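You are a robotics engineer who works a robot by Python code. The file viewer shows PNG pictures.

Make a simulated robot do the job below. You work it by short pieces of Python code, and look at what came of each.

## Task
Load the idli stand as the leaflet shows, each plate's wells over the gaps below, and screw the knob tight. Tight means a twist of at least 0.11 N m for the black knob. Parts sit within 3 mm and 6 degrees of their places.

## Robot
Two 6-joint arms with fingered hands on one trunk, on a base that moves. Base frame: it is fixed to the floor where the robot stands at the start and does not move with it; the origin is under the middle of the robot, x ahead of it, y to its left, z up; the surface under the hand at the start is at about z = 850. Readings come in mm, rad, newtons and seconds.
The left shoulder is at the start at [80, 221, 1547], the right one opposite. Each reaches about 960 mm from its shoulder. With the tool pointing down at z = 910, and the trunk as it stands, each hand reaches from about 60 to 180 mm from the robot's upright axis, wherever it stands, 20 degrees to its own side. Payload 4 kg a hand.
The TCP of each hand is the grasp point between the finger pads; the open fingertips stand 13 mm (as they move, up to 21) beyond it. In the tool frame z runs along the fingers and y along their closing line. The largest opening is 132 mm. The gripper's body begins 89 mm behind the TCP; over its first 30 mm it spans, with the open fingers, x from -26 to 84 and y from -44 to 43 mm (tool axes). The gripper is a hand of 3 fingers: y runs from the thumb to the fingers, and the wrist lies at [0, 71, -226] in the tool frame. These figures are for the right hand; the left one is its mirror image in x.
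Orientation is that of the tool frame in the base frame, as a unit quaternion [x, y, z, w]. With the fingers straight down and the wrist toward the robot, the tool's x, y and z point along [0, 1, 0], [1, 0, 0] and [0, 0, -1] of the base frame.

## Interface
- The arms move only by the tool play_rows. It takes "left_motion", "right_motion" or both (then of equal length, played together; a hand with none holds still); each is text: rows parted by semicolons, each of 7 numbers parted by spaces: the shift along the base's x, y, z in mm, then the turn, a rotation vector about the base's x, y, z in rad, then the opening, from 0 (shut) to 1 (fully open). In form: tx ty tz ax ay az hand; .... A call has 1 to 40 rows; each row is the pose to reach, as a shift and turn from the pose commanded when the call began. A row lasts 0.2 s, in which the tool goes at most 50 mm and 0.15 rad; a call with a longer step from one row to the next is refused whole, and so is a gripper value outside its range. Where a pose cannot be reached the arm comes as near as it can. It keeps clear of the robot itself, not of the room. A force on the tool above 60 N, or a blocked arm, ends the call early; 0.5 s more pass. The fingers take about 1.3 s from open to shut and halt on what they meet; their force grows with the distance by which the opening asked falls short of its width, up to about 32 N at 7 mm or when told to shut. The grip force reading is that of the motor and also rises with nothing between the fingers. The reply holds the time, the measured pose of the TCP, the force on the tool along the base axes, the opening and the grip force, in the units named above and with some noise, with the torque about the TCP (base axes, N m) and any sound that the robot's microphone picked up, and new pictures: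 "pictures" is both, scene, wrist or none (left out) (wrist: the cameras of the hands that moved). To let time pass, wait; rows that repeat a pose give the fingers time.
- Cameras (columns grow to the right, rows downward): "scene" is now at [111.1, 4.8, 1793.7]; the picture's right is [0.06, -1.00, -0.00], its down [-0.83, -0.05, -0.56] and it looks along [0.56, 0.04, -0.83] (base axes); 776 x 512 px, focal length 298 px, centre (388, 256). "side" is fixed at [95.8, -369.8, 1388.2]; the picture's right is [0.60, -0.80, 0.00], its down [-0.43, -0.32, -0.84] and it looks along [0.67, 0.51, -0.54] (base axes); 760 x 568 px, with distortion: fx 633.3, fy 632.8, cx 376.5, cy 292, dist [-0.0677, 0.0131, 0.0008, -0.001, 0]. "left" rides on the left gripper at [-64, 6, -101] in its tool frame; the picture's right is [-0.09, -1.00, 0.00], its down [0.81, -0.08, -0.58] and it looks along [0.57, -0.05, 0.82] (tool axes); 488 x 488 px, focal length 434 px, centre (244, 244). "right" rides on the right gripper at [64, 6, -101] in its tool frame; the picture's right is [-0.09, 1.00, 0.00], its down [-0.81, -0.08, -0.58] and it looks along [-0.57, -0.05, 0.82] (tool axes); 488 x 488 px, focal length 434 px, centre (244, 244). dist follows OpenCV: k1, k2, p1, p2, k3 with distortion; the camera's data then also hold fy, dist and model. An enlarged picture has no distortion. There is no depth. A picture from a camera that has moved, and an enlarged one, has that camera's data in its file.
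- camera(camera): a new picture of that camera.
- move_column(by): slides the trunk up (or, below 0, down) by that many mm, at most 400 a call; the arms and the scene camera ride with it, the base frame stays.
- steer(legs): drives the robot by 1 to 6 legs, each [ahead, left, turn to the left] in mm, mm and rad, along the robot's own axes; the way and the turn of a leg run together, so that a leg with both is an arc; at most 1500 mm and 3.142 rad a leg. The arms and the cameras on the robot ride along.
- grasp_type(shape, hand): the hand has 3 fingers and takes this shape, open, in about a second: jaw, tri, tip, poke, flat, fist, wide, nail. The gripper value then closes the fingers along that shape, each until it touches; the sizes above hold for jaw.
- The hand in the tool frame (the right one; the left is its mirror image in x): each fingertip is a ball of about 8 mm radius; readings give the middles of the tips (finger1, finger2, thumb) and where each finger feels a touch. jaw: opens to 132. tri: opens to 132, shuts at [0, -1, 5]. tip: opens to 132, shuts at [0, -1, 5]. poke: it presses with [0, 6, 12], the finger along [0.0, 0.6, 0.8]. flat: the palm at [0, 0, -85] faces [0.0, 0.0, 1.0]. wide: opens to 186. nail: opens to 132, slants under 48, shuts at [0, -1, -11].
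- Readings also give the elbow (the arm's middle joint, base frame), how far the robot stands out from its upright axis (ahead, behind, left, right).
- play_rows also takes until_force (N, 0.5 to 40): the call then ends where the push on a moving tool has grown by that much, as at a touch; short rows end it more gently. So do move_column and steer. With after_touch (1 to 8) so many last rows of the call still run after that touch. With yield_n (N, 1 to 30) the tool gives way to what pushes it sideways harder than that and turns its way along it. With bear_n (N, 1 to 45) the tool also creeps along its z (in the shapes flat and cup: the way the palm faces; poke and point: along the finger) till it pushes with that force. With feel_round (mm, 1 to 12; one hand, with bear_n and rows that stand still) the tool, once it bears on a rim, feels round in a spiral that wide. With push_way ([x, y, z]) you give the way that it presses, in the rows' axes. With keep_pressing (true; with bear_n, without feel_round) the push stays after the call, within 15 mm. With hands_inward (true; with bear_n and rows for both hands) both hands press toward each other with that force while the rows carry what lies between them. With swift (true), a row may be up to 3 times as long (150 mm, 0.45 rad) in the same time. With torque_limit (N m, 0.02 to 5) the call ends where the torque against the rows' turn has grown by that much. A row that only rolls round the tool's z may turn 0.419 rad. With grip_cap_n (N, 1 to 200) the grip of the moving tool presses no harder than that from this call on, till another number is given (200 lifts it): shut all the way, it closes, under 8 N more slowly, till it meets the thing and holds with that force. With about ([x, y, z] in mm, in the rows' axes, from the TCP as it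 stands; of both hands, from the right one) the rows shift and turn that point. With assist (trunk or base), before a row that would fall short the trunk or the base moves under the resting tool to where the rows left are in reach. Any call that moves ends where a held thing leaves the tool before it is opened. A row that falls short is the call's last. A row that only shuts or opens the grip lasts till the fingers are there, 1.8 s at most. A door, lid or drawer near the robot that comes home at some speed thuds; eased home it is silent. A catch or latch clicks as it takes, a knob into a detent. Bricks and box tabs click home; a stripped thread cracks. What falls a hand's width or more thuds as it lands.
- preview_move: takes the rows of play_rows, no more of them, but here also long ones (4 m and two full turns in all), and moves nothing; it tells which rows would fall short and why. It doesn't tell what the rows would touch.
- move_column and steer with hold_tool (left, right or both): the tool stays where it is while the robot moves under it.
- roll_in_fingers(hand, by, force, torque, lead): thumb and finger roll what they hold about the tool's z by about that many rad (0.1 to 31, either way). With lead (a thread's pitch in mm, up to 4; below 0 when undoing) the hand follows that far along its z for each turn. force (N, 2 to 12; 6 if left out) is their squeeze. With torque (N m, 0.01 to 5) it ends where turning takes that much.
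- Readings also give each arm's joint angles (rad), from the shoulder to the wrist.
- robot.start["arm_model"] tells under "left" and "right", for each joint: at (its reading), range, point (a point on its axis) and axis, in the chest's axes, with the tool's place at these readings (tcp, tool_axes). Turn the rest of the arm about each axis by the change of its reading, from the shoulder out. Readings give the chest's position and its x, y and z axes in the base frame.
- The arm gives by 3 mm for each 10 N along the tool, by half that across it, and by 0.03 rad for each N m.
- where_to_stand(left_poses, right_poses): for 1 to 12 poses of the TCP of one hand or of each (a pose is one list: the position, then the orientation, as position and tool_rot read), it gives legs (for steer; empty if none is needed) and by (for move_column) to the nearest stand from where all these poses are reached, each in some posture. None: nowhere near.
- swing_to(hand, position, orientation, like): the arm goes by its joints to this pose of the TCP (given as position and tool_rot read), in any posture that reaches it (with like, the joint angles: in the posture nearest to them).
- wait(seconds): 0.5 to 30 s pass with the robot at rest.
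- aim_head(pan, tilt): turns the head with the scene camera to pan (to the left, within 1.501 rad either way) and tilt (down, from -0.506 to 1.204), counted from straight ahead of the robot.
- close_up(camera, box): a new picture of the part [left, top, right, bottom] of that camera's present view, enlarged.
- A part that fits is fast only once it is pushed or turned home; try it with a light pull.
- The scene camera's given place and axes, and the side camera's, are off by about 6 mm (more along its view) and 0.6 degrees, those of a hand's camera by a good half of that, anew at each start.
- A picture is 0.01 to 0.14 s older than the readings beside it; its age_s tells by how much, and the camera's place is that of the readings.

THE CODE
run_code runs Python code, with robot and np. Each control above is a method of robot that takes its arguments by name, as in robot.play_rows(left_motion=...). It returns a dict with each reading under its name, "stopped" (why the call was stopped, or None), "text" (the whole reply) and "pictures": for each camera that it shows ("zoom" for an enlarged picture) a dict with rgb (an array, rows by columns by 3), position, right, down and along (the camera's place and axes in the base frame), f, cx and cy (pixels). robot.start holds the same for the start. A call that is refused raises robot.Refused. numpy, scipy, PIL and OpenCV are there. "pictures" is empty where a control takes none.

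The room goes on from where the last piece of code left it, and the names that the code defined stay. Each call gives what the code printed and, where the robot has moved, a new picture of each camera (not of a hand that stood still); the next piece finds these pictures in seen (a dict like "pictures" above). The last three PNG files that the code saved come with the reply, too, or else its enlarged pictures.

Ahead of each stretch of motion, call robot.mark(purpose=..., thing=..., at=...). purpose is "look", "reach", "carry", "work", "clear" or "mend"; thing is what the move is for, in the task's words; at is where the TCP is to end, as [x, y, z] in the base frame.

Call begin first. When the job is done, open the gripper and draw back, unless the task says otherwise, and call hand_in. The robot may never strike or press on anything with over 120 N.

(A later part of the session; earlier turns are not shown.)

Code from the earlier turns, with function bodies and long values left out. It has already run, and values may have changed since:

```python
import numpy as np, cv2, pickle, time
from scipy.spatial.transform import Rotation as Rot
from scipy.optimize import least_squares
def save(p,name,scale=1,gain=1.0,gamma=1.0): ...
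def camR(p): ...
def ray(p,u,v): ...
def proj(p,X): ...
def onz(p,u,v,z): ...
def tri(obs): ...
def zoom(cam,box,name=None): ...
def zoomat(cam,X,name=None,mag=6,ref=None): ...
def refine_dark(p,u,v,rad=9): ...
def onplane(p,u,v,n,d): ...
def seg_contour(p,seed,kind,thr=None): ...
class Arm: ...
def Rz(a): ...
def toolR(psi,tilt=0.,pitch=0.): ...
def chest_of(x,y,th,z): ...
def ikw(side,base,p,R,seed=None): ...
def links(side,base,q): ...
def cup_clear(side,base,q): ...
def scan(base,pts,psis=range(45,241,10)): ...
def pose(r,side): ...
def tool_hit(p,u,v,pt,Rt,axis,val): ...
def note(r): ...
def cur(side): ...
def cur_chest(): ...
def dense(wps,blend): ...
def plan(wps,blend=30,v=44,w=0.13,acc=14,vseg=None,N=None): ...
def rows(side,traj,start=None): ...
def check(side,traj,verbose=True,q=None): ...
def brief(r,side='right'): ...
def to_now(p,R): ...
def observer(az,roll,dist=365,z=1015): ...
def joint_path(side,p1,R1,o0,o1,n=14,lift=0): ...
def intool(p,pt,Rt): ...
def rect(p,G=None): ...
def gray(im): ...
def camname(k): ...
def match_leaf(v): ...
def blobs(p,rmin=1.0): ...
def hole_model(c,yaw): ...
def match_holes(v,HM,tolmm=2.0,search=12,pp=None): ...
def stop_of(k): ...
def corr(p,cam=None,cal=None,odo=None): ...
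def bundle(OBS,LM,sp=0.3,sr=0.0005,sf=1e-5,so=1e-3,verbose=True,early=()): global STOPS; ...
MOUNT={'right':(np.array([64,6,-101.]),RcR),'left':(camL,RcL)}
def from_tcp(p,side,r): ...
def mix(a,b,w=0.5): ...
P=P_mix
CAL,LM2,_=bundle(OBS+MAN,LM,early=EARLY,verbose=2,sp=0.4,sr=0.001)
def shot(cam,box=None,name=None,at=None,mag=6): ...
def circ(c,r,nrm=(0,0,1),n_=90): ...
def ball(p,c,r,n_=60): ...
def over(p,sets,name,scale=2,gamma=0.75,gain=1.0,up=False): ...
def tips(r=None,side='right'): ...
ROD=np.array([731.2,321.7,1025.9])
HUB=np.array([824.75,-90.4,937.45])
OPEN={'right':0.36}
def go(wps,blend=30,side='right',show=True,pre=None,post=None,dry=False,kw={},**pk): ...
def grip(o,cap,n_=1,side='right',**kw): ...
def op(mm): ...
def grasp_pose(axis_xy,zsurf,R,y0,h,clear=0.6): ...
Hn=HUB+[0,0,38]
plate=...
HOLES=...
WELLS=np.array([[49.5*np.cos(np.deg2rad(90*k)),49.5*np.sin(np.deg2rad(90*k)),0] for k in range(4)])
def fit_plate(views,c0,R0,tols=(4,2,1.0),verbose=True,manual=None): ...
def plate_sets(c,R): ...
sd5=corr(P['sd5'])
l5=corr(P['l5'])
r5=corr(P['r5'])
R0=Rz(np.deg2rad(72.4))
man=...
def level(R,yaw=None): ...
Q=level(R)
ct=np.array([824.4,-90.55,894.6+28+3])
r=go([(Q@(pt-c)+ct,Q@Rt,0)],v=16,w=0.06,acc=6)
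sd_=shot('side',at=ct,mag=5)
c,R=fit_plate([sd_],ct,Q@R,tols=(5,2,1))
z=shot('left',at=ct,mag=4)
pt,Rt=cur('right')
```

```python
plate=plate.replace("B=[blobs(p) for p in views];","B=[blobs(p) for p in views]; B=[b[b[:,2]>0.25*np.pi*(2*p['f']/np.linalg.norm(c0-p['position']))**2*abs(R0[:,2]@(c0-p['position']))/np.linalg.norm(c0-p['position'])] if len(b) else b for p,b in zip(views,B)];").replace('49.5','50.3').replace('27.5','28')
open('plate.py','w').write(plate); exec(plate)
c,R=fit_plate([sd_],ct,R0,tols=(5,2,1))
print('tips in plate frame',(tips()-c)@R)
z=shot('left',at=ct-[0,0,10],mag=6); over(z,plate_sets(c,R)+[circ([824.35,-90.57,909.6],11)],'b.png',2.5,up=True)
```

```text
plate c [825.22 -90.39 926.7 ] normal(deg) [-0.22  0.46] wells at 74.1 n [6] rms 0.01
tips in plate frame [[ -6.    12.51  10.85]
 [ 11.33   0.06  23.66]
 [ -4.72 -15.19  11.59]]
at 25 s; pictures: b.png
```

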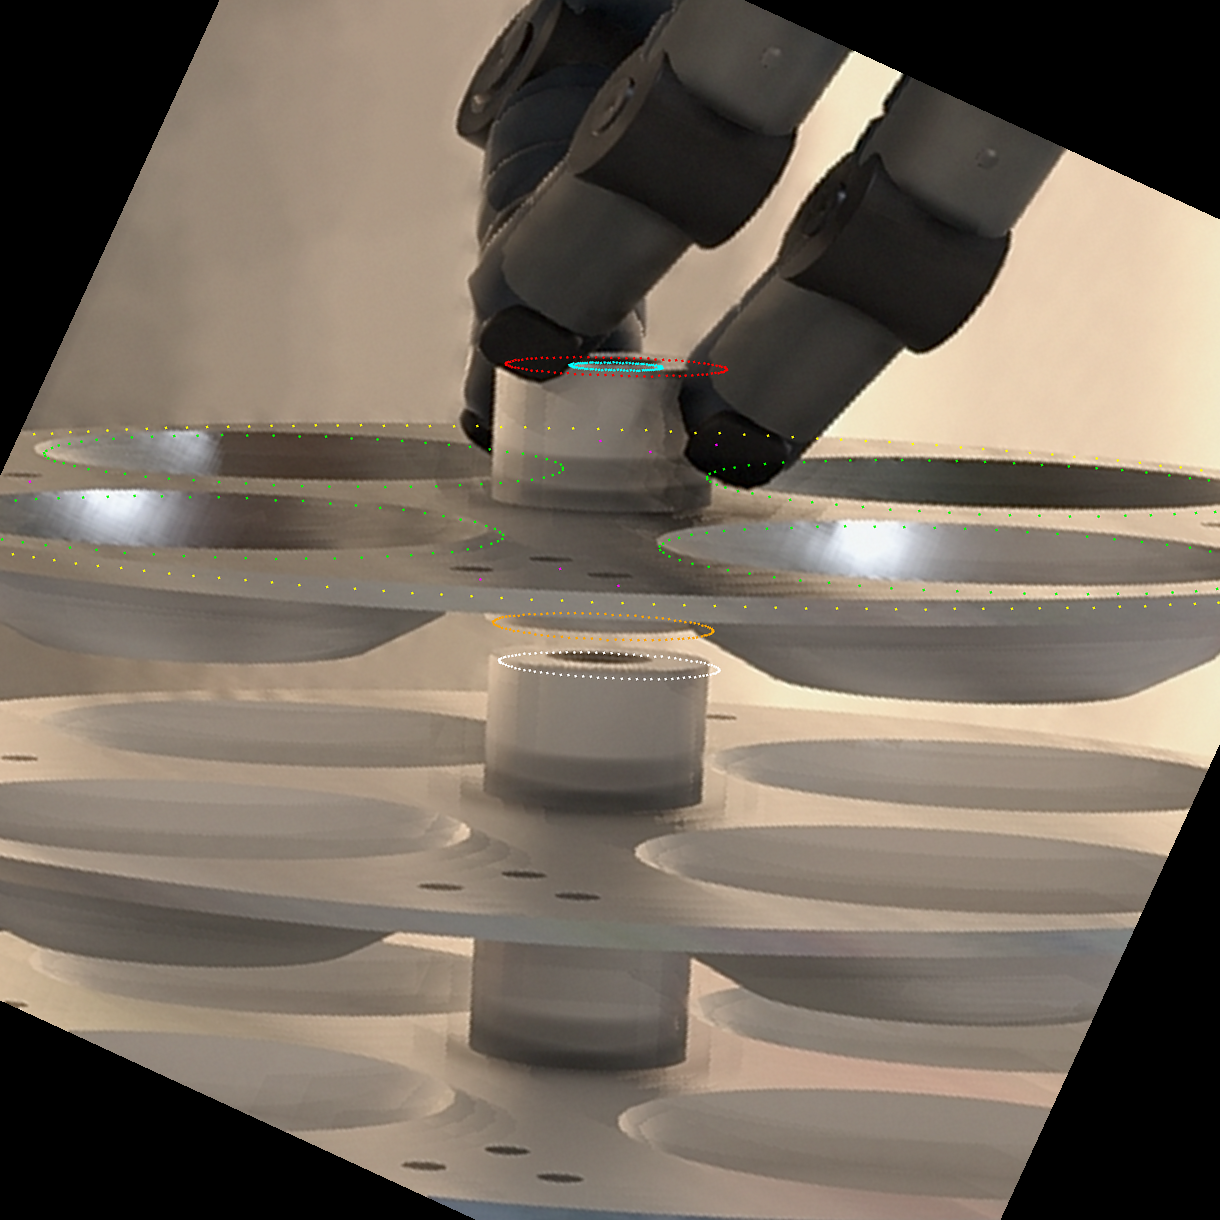

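```python
r=note(robot.play_rows(right_motion='-0.5 -0.1 -1.8 0 0 0 0; -0.85 -0.2 -3.2 0 0 0 0; -0.85 -0.2 -4.0 0 0 0 0',until_force=3)); brief(r)
sd_=shot('side',at=ct,mag=5); c,R=fit_plate([sd_],c-[0.85,0.2,4],R,tols=(3,2,1))
if abs(c[2]-922.6)<1.0 and np.linalg.norm(c[:2]-[824.35,-90.57])<2:
    pt,Rt=cur('right'); Rv=toolR(145); Gv=grasp_pose(c,922.6,Rv,2.0,12,clear=1.2); print(Gv)
    pre=[(pt+[0,0,dz],Rt,op(o)) for dz,o in [(0,15),(0,18),(0.5,21),(2,25),(4,29)]]
    tr=pre+plan([(pt+[0,0,4],Rt,op(29)),(Gv+[0,0,6],Rv,op(30))],w=0.12)
    check('right',tr); r=note(robot.play_rows(right_motion=rows('right',tr))); OPEN['right']=op(30); brief(r); print(cur('right')[0]-Gv)
    sd_=shot('side',at=ct,mag=5); c,R=fit_plate([sd_],c,R,tols=(3,2,1))
z=shot('left',at=c,mag=5); over(z,plate_sets(c,R)+[ball(z,t_,8) for t_ in tips()],'b.png',2.5,up=True)
z=shot('right',[100,80,400,380]); over(z,plate_sets(c,R)+[ball(z,t_,8) for t_ in tips()],'a.png',2)
```

```text
t 26.3 stopped None | p [824.3 -94.8 941. ] F [-0.5, -0.2, -1.3] T [-0.01, -0.02, -0.01] open 14.4 grip 15.8
    right_touch: [[8.6, 8.0, 4.7], [-6.8, 5.1, 12.5], [0.9, -8.8, 4.3]]
plate c [823.28 -91.22 923.82] normal(deg) [-0.02  0.23] wells at 74.1 n [6] rms 0.01
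at 26 s; pictures: scene, right, side, b.png, a.png
```

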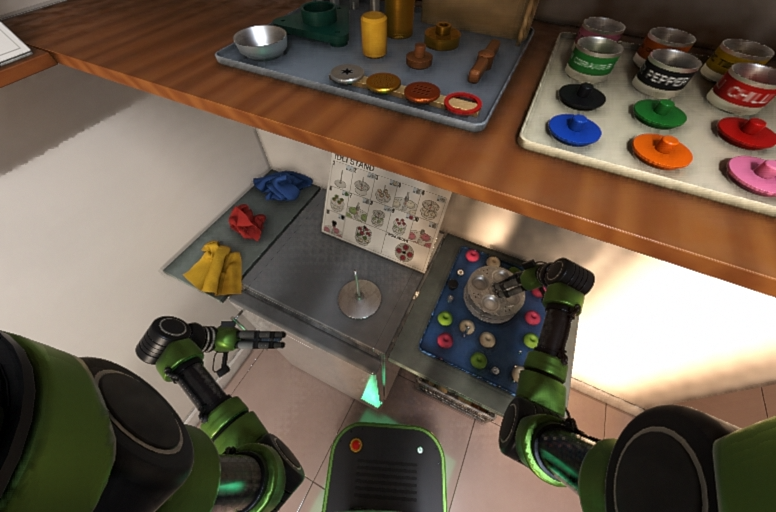

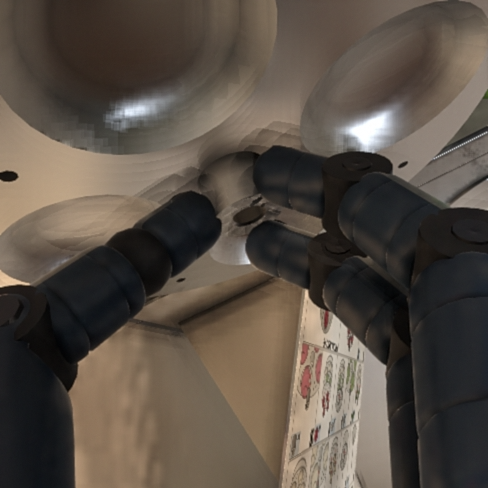

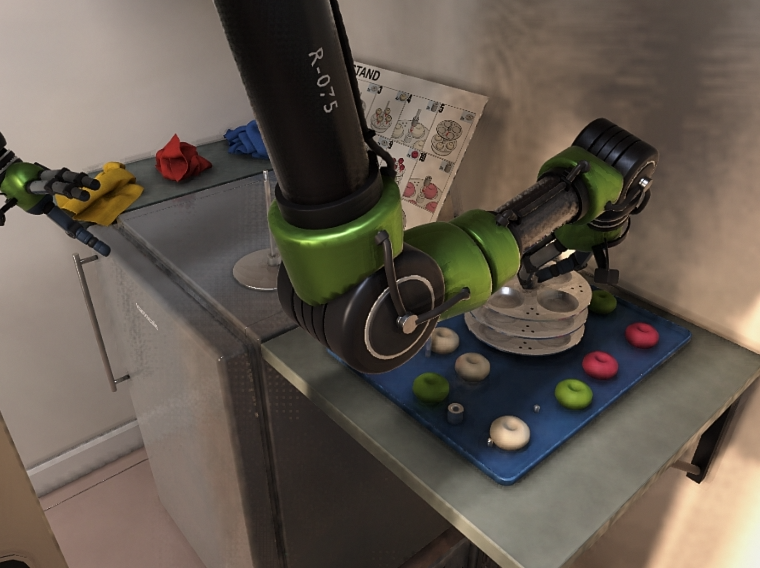

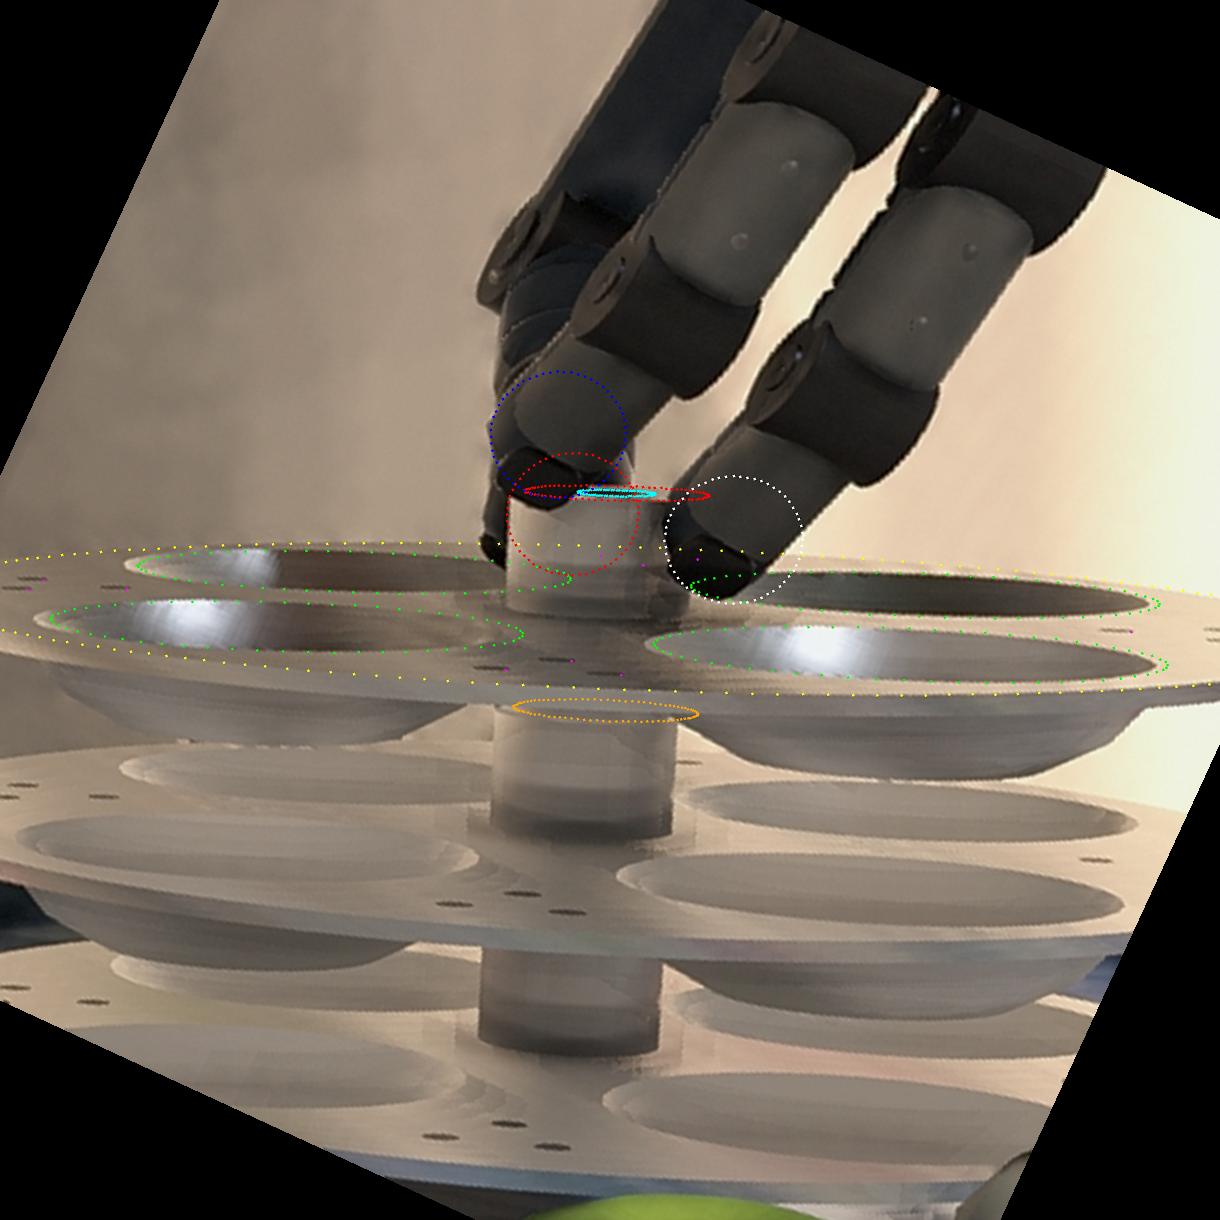

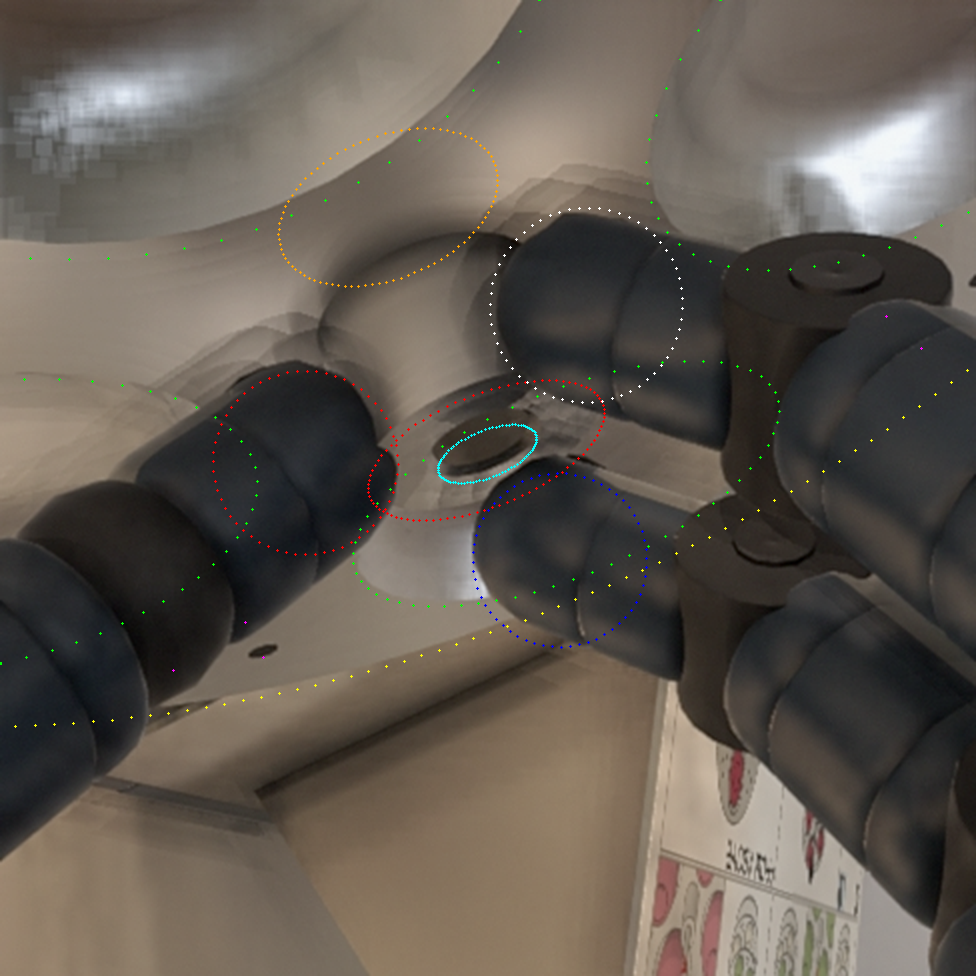

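```python
pt,Rt=cur('right'); Rv=toolR(145); Gv=grasp_pose([824.0,-90.8],922.6,Rv,2.0,12,clear=1.2); print(Gv)
pre=[(pt+[0.3,0.2,dz],Rt,op(o)) for dz,o in [(-0.9,0),(-0.9,15),(-0.9,18),(-0.4,21),(1.2,25),(3.5,29)]]
tr=pre+plan([(pt+[0.3,0.2,3.5],Rt,op(29)),(Gv+[0,0,6],Rv,op(30))],w=0.12)
check('right',tr); r=note(robot.play_rows(right_motion=rows('right',tr))); OPEN['right']=op(30); brief(r); print(cur('right')[0]-Gv, r['right_fingertips'])
sd_=shot('side',at=ct,mag=5); c,R=fit_plate([sd_],c,R,tols=(3,2,1))
z=shot('left',at=c,mag=5); over(z,plate_sets(c,R)+[ball(z,t_,8) for t_ in tips()],'b.png',2.5,up=True)
z=shot('right',[100,80,400,380]); over(z,plate_sets(c,R)+[ball(z,t_,8) for t_ in tips()],'a.png',2)
```

```text
[825.64 -91.95 938.8 ]
right 14 rows; max err 0.0 min margin 0.39 max dq 0.14 min elbow 1.61 end q [ 0.08  0.15  0.    1.66 -0.45 -1.27 -2.43]
t 29.8 stopped None | p [826.3 -90.6 945.2] F [-0.4, 0.7, -0.3] T [0.01, 0.01, 0.03] open 30.0 grip 0.1
[0.66 1.35 6.4 ] [[11.6, 22.5, 5.5], [-11.4, 23.2, 4.8], [-0.2, -24.3, 3.9]]
plate c [824.43 -90.6  922.6 ] normal(deg) [0.04 0.05] wells at 73.4 n [12] rms 0.01
at 30 s; pictures: scene, right, side, b.png, a.png
```

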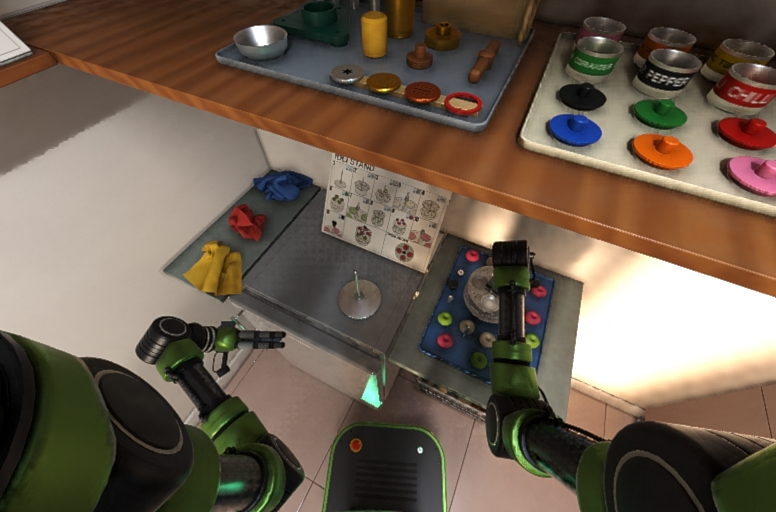

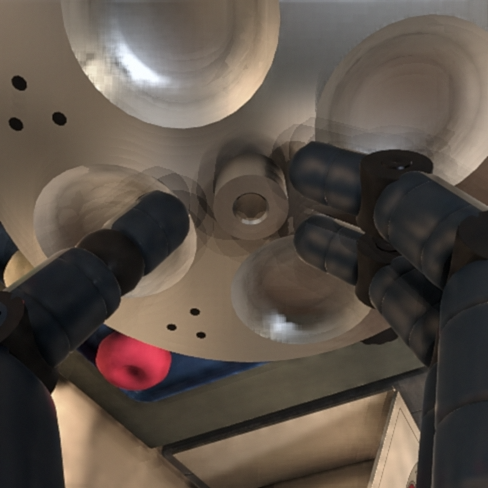

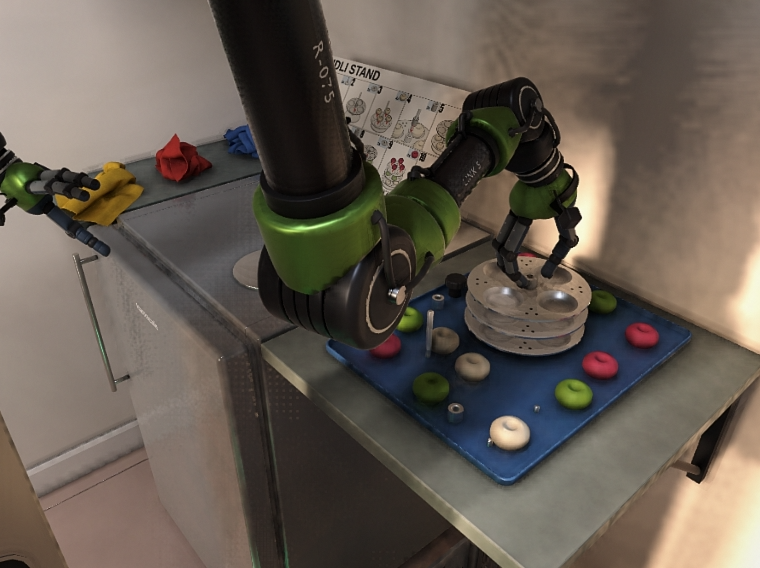

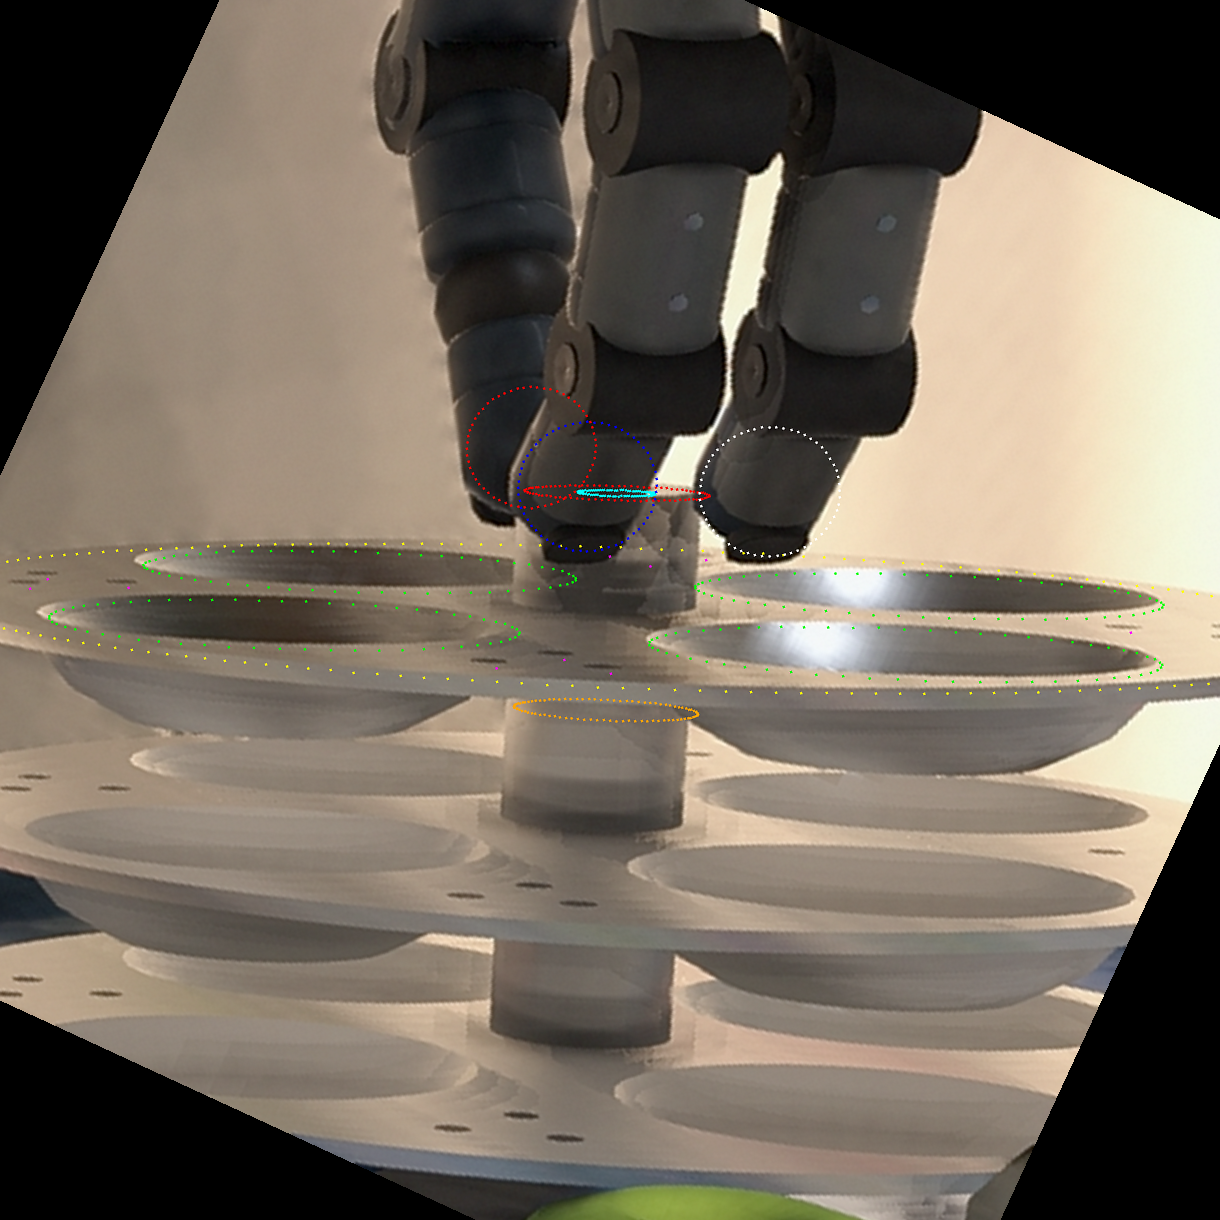

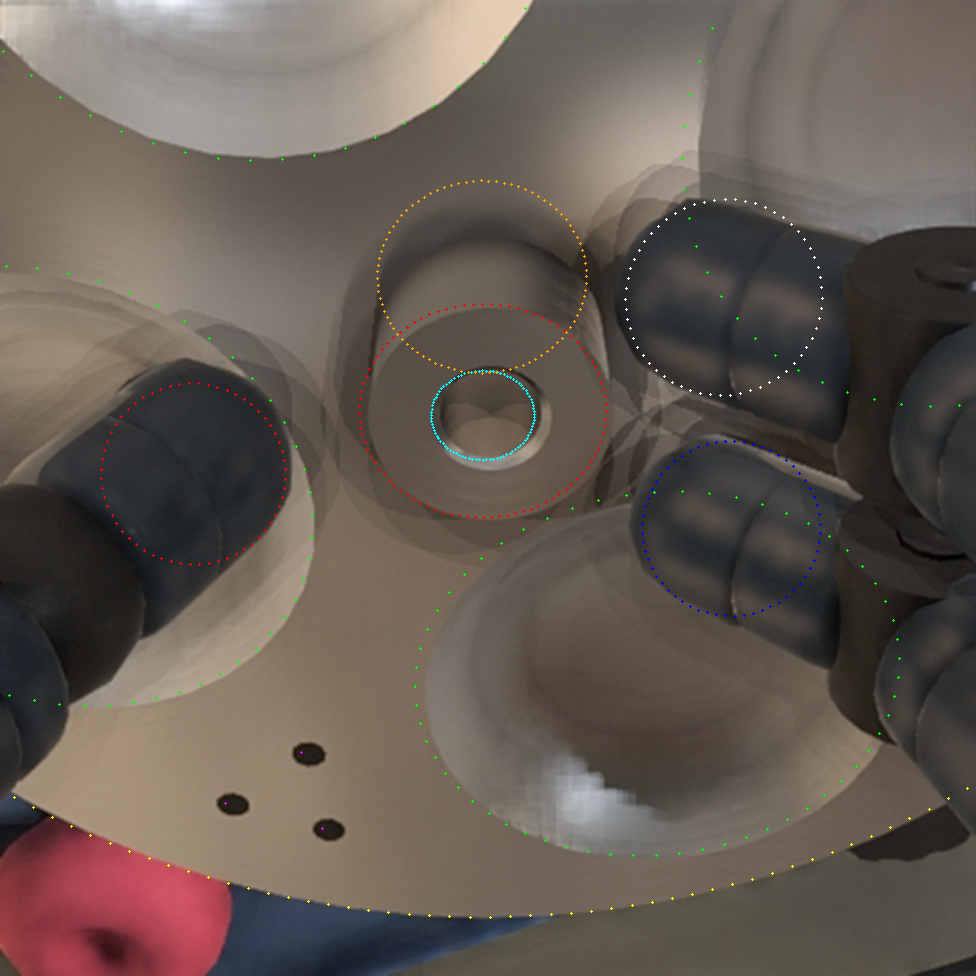

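```python
cam3=r'''
def mountR():
    d=CAL['right']; return MOUNT['right'][0]+MOUNT['right'][1]@d[:3], MOUNT['right'][1]@Rot.from_rotvec(d[3:6]).as_matrix()
def place_cam(p,pt,Rt):
    m,Rm=mountR(); q=dict(p); q['position']=pt+Rt@m; R=Rt@Rm; q['right'],q['down'],q['along']=R[:,0],R[:,1],R[:,2]; return q
def hshot(box=None,T=None):
    p=zoom('right',box) if box is not None else dict(robot.camera(camera='right')['pictures']['right'],cam='right')
    return place_cam(p,*(cur('right') if T is None else T))
'''
open('cam3.py','w').write(cam3); exec(cam3)
pt,Rt=cur('right')
v1=hshot([0,40,130,170]); v2=hshot([130,260,250,380]); ch,Rh=fit_plate([v1,v2],c,R,tols=(3,2,1))
print('hub in tool',Rt.T@(ch+15*Rh[:,2]-pt),'n',Rt.T@Rh[:,2])
print('true tcp est',c+R@Rh.T@(pt-ch),'read',pt, Rot.from_matrix(R@Rh.T).as_rotvec()*1000)
```

```text
plate c [823.96 -88.51 923.06] normal(deg) [ 0.09 -0.14] wells at 73.5 n [0, 3] rms 0.00
hub in tool [-0.35  3.09  7.13] n [ 0.   -0.01 -1.  ]
true tcp est [826.75 -92.61 944.75] read [826.3 -90.6 945.2] [-3.35 -0.92 -1.66]
at 30 s; pictures: 155_zoom.png, 156_zoom.png
```

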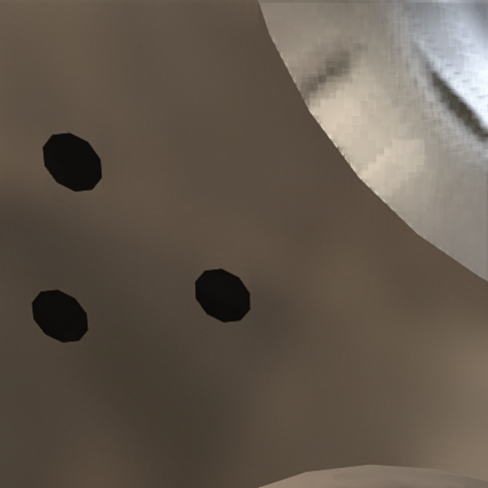

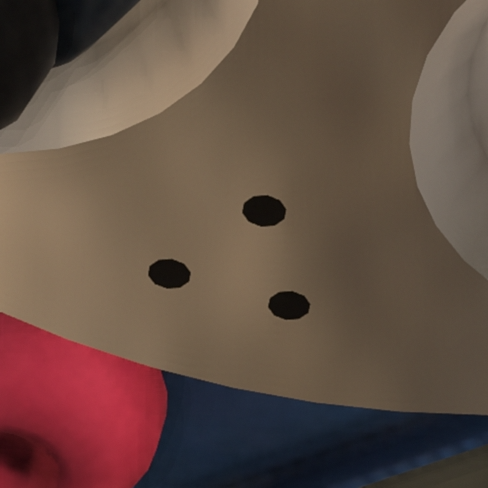

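```python
def hand_plate(c0,R0,tols=(4,2,1),T=None,verbose=True):
    vs=[hshot(b,T) for b in ([0,0,250,250],[238,0,488,250],[0,238,250,488],[238,238,488,488])]
    return fit_plate(vs,c0,R0,tols=tols,verbose=verbose)
ch,Rh=hand_plate(c,R)
print('hub in tool',Rt.T@(ch+15*Rh[:,2]-pt),'n',Rt.T@Rh[:,2]*1000)
print('true tcp est',c+R@Rh.T@(pt-ch),'read',pt, Rot.from_matrix(R@Rh.T).as_rotvec()*1000)
over(hshot(),plate_sets(ch,Rh),'a.png',2)
```

```text
plate c [823.9  -88.55 923.19] normal(deg) [ 0.14 -0.1 ] wells at 73.4 n [3, 0, 3, 0] rms 0.00
hub in tool [-0.3   3.12  7.  ] n [  -0.71   -5.67 -999.98]
true tcp est [826.79 -92.6  944.62] read [826.3 -90.6 945.2] [-2.73 -1.63 -1.36]
at 30 s; pictures: a.png
```

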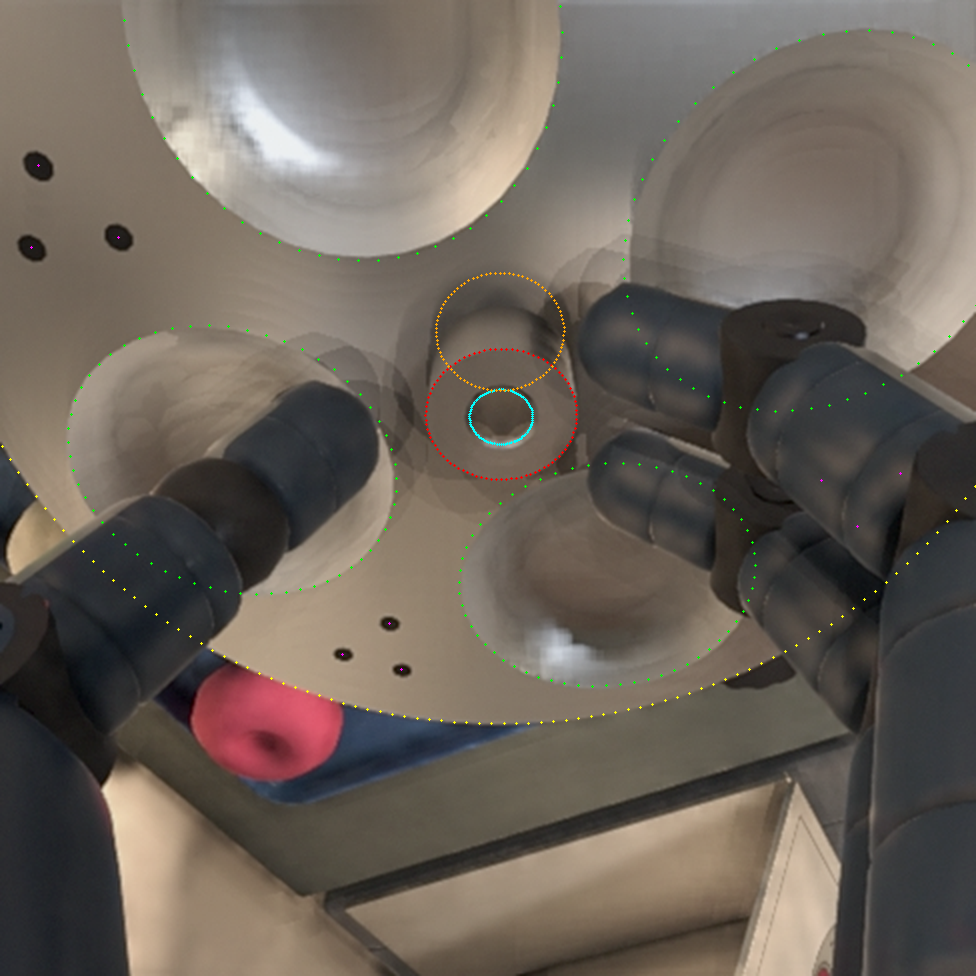

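```python
def rel(steps,side='right',**kw):
    """steps: list of (shift, rotvec, opening)"""
    s='; '.join('%.2f %.2f %.2f %.4f %.4f %.4f %.4f'%(*a,*b,o) for a,b,o in steps)
    r=note(robot.play_rows(**{side+'_motion':s},**kw)); OPEN[side]=steps[-1][2]; brief(r,side); return r
Z3=np.zeros(3)
d=Rt@np.array([-0.3,1.6,5.7])
robot.mark(purpose='reach',thing='first idli plate (by its hub)',at=list(map(float,pt+d)))
r=rel([(d*0.5,Z3,op(30)),(d*0.9,Z3,op(30)),(d,Z3,op(30)),(d,Z3,0)],grip_cap_n=7.5); print(r['right_fingertips'])
ch,Rh=hand_plate(c,R); pt,Rt=cur('right'); print('hub in tool',Rt.T@(ch+15*Rh[:,2]-pt),'n',Rt.T@Rh[:,2]*1000)
sd_=shot('side',at=ct,mag=5); c,R=fit_plate([sd_],c,R,tols=(3,2,1))
save(hshot([100,80,400,380]),'a.png',2,gamma=0.75)
```

```text
t 31.9 stopped None | p [824.2 -89.8 940.1] F [-0.1, -1.0, 0.4] T [0.0, 0.01, -0.01] open 14.2 grip 4.9
    right_touch: [[6.8, 9.9, 4.9], [-6.5, 10.3, 5.1], [-0.7, -8.6, 4.3]]
[[12.1, 14.9, 4.2], [-12.7, 13.3, 5.7], [-0.1, -14.7, 3.2]]
plate c [822.61 -88.36 923.74] normal(deg) [-1.21  0.18] wells at 75.2 n [1, 0, 3, 0] rms 0.01
hub in tool [-0.12  2.41  1.36] n [   6.05   17.21 -999.83]
plate c [823.71 -89.95 922.83] normal(deg) [-1.14  0.44] wells at 74.9 n [11] rms 0.01
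at 32 s; pictures: scene, right, side, a.png
```

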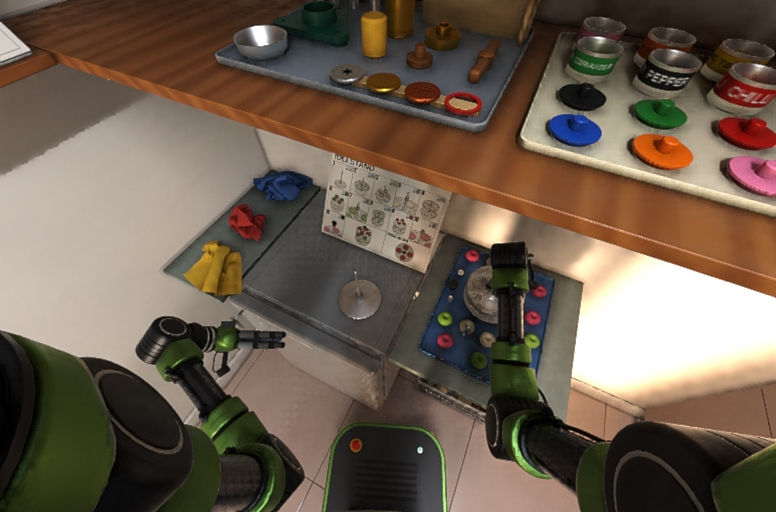

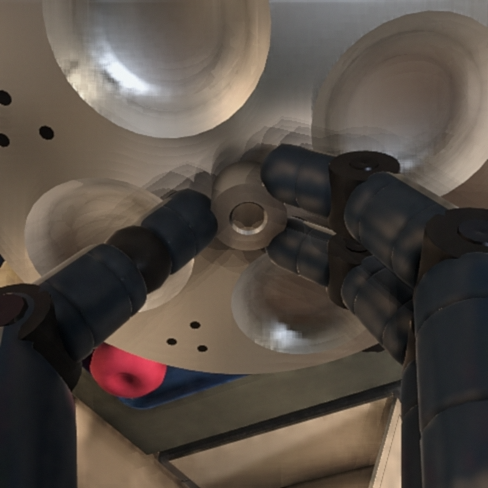

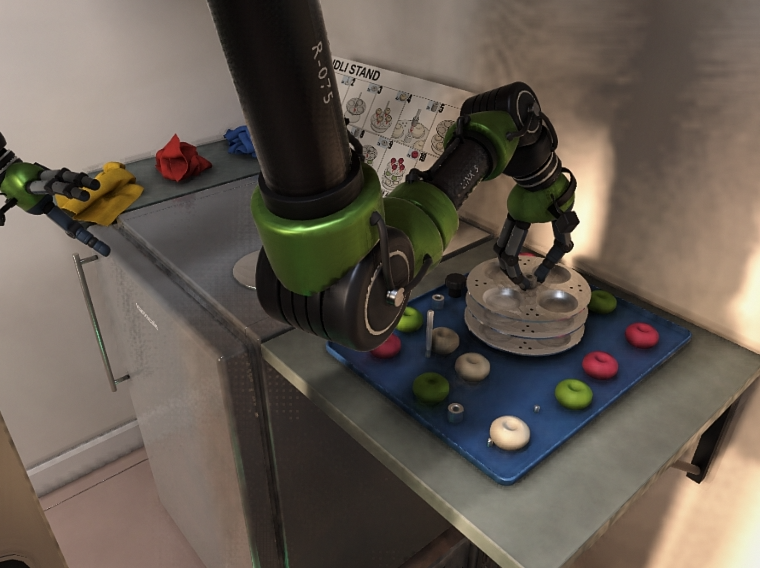

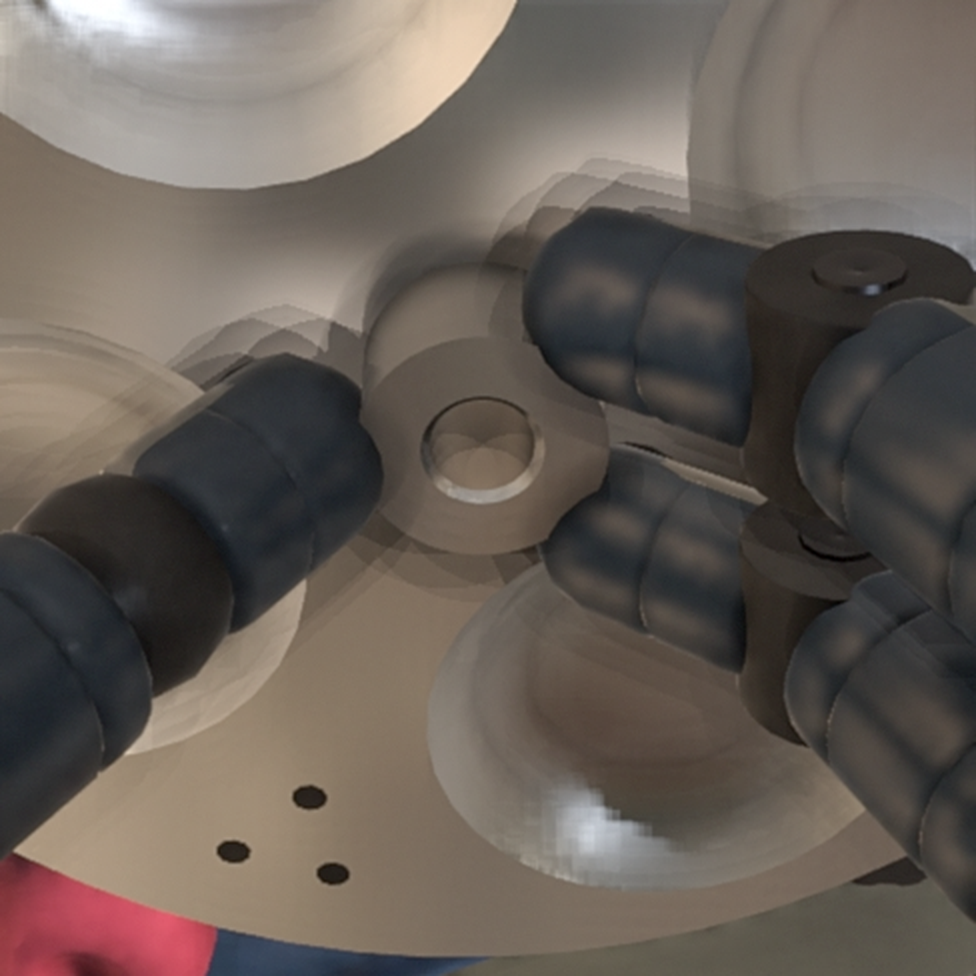

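```python
robot.mark(purpose='carry',thing='first idli plate onto the rod',at=[732,320,945])
r=rel([(np.array([0,0,z_]),Z3,0) for z_ in (2,7,16,27,36,40)]); print(r['right_fingertips'])
ch,Rh=hand_plate(ch+[0,0,40],Rh); pt,Rt=cur('right'); print('hub in tool',Rt.T@(ch+15*Rh[:,2]-pt),'n',Rt.T@Rh[:,2]*1000)
sd_=shot('side',at=c+[0,0,40],mag=5); c,R=fit_plate([sd_],c+[0,0,40],R,tols=(4,2,1))
z=shot('left',at=c,mag=4); over(z,plate_sets(c,R),'b.png',2.5,up=True)
```

```text
t 33.6 stopped None | p [825.5 -88.8 979.3] F [0.3, -1.2, -1.2] T [-0.03, 0.04, 0.03] open 13.1 grip 7.8
    right_touch: [[7.5, 10.2, 4.5], [-6.9, 9.1, 5.2], [0.0, -8.1, 4.7]]
[[12.1, 14.2, 5.7], [-12.5, 13.1, 4.9], [-0.1, -14.7, 3.2]]
plate c [824.21 -87.3  962.33] normal(deg) [-2.49 -0.35] wells at 75.5 n [1, 0, 3, 0] rms 0.00
hub in tool [-0.04  2.4   1.98] n [  26.38   30.23 -999.19]
plate c [824.6  -89.19 961.86] normal(deg) [-2.6  0.1] wells at 75.3 n [12] rms 0.07
at 34 s; pictures: scene, right, side, b.png
```

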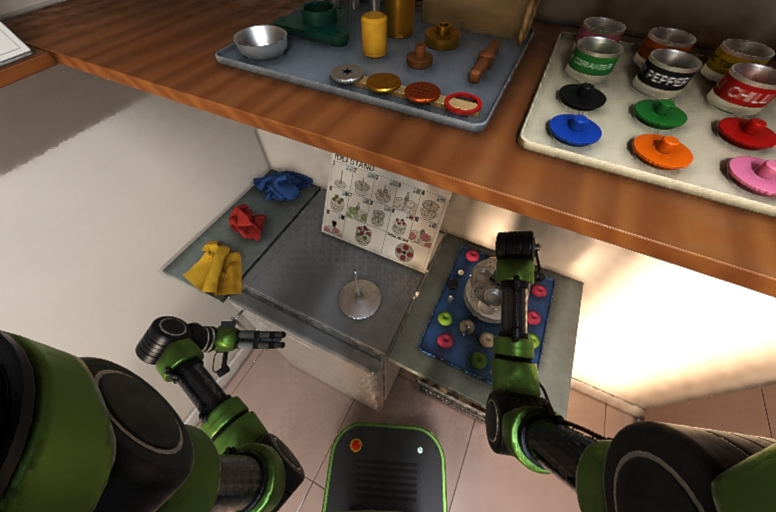

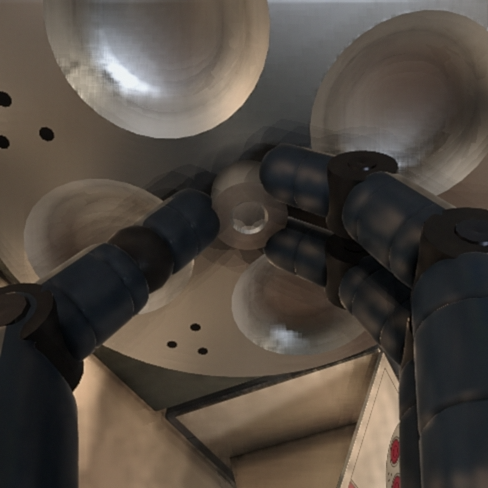

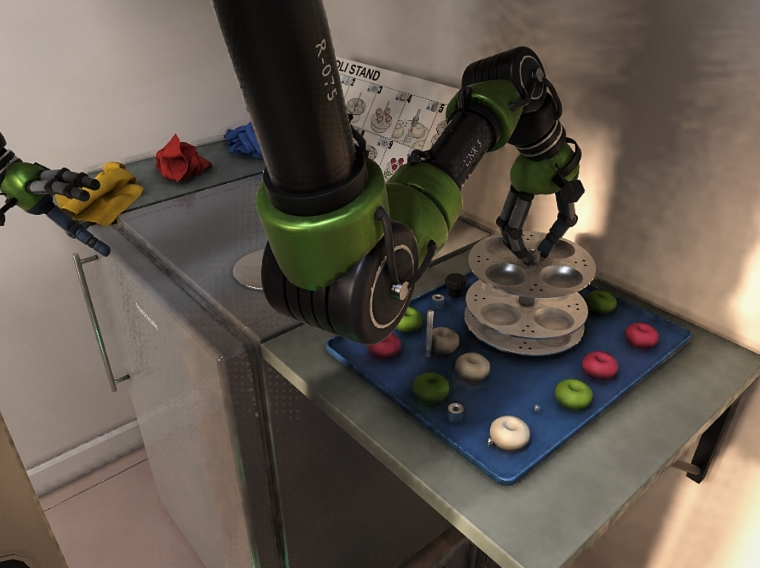

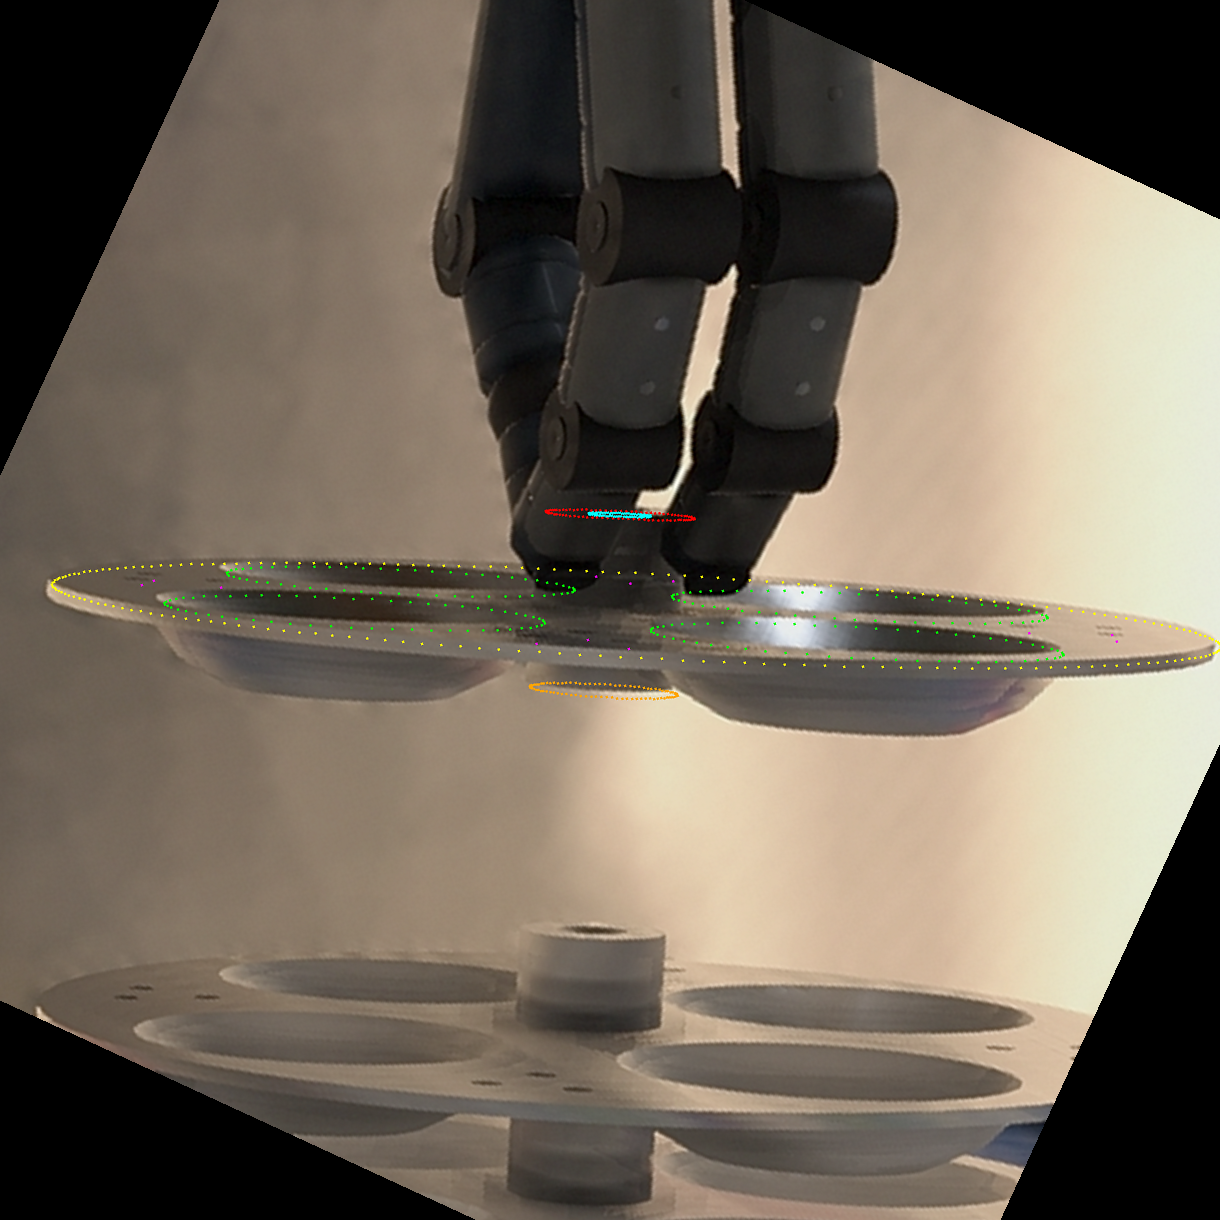

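```python
Q=level(Rh,yaw=74); pt,Rt=cur('right'); ct=np.r_[ROD[:2],ROD[2]+13+7]
Pf=Q@(pt-ch)+ct; Rf=Q@Rt; print(Pf)
wps=[(np.array([810,0,Pf[2]+12]),Rot.from_rotvec(0.3*Rot.from_matrix(Q).as_rotvec()).as_matrix()@Rt,0),(Pf+[8,-40,12],Rf,0),(Pf,Rf,0)]
tr=go(wps,blend=[(85,110),35],v=42,acc=10,dry=True)
print(np.array([t_[0] for t_ in tr]).round(0))
```

```text
[ 733.19  320.25 1062.81]
right 15 rows; max err 0.0 min margin 0.12 max dq 0.09 min elbow 1.35 end q [-0.74  0.59  0.    1.35 -0.7  -1.87 -1.85]
every row is in reach
[[ 825.  -84.  984.]
 [ 823.  -73.  996.]
 [ 820.  -56. 1014.]
 [ 815.  -30. 1037.]
 [ 808.    5. 1056.]
 [ 799.   43. 1068.]
 [ 790.   82. 1074.]
 [ 780.  122. 1075.]
 [ 770.  161. 1075.]
 [ 761.  201. 1075.]
 [ 751.  240. 1075.]
 [ 743.  274. 1073.]
 [ 738.  299. 1069.]
 [ 734.  314. 1065.]
 [ 733.  320. 1063.]]
at 34 s; pictures: scene, side
```

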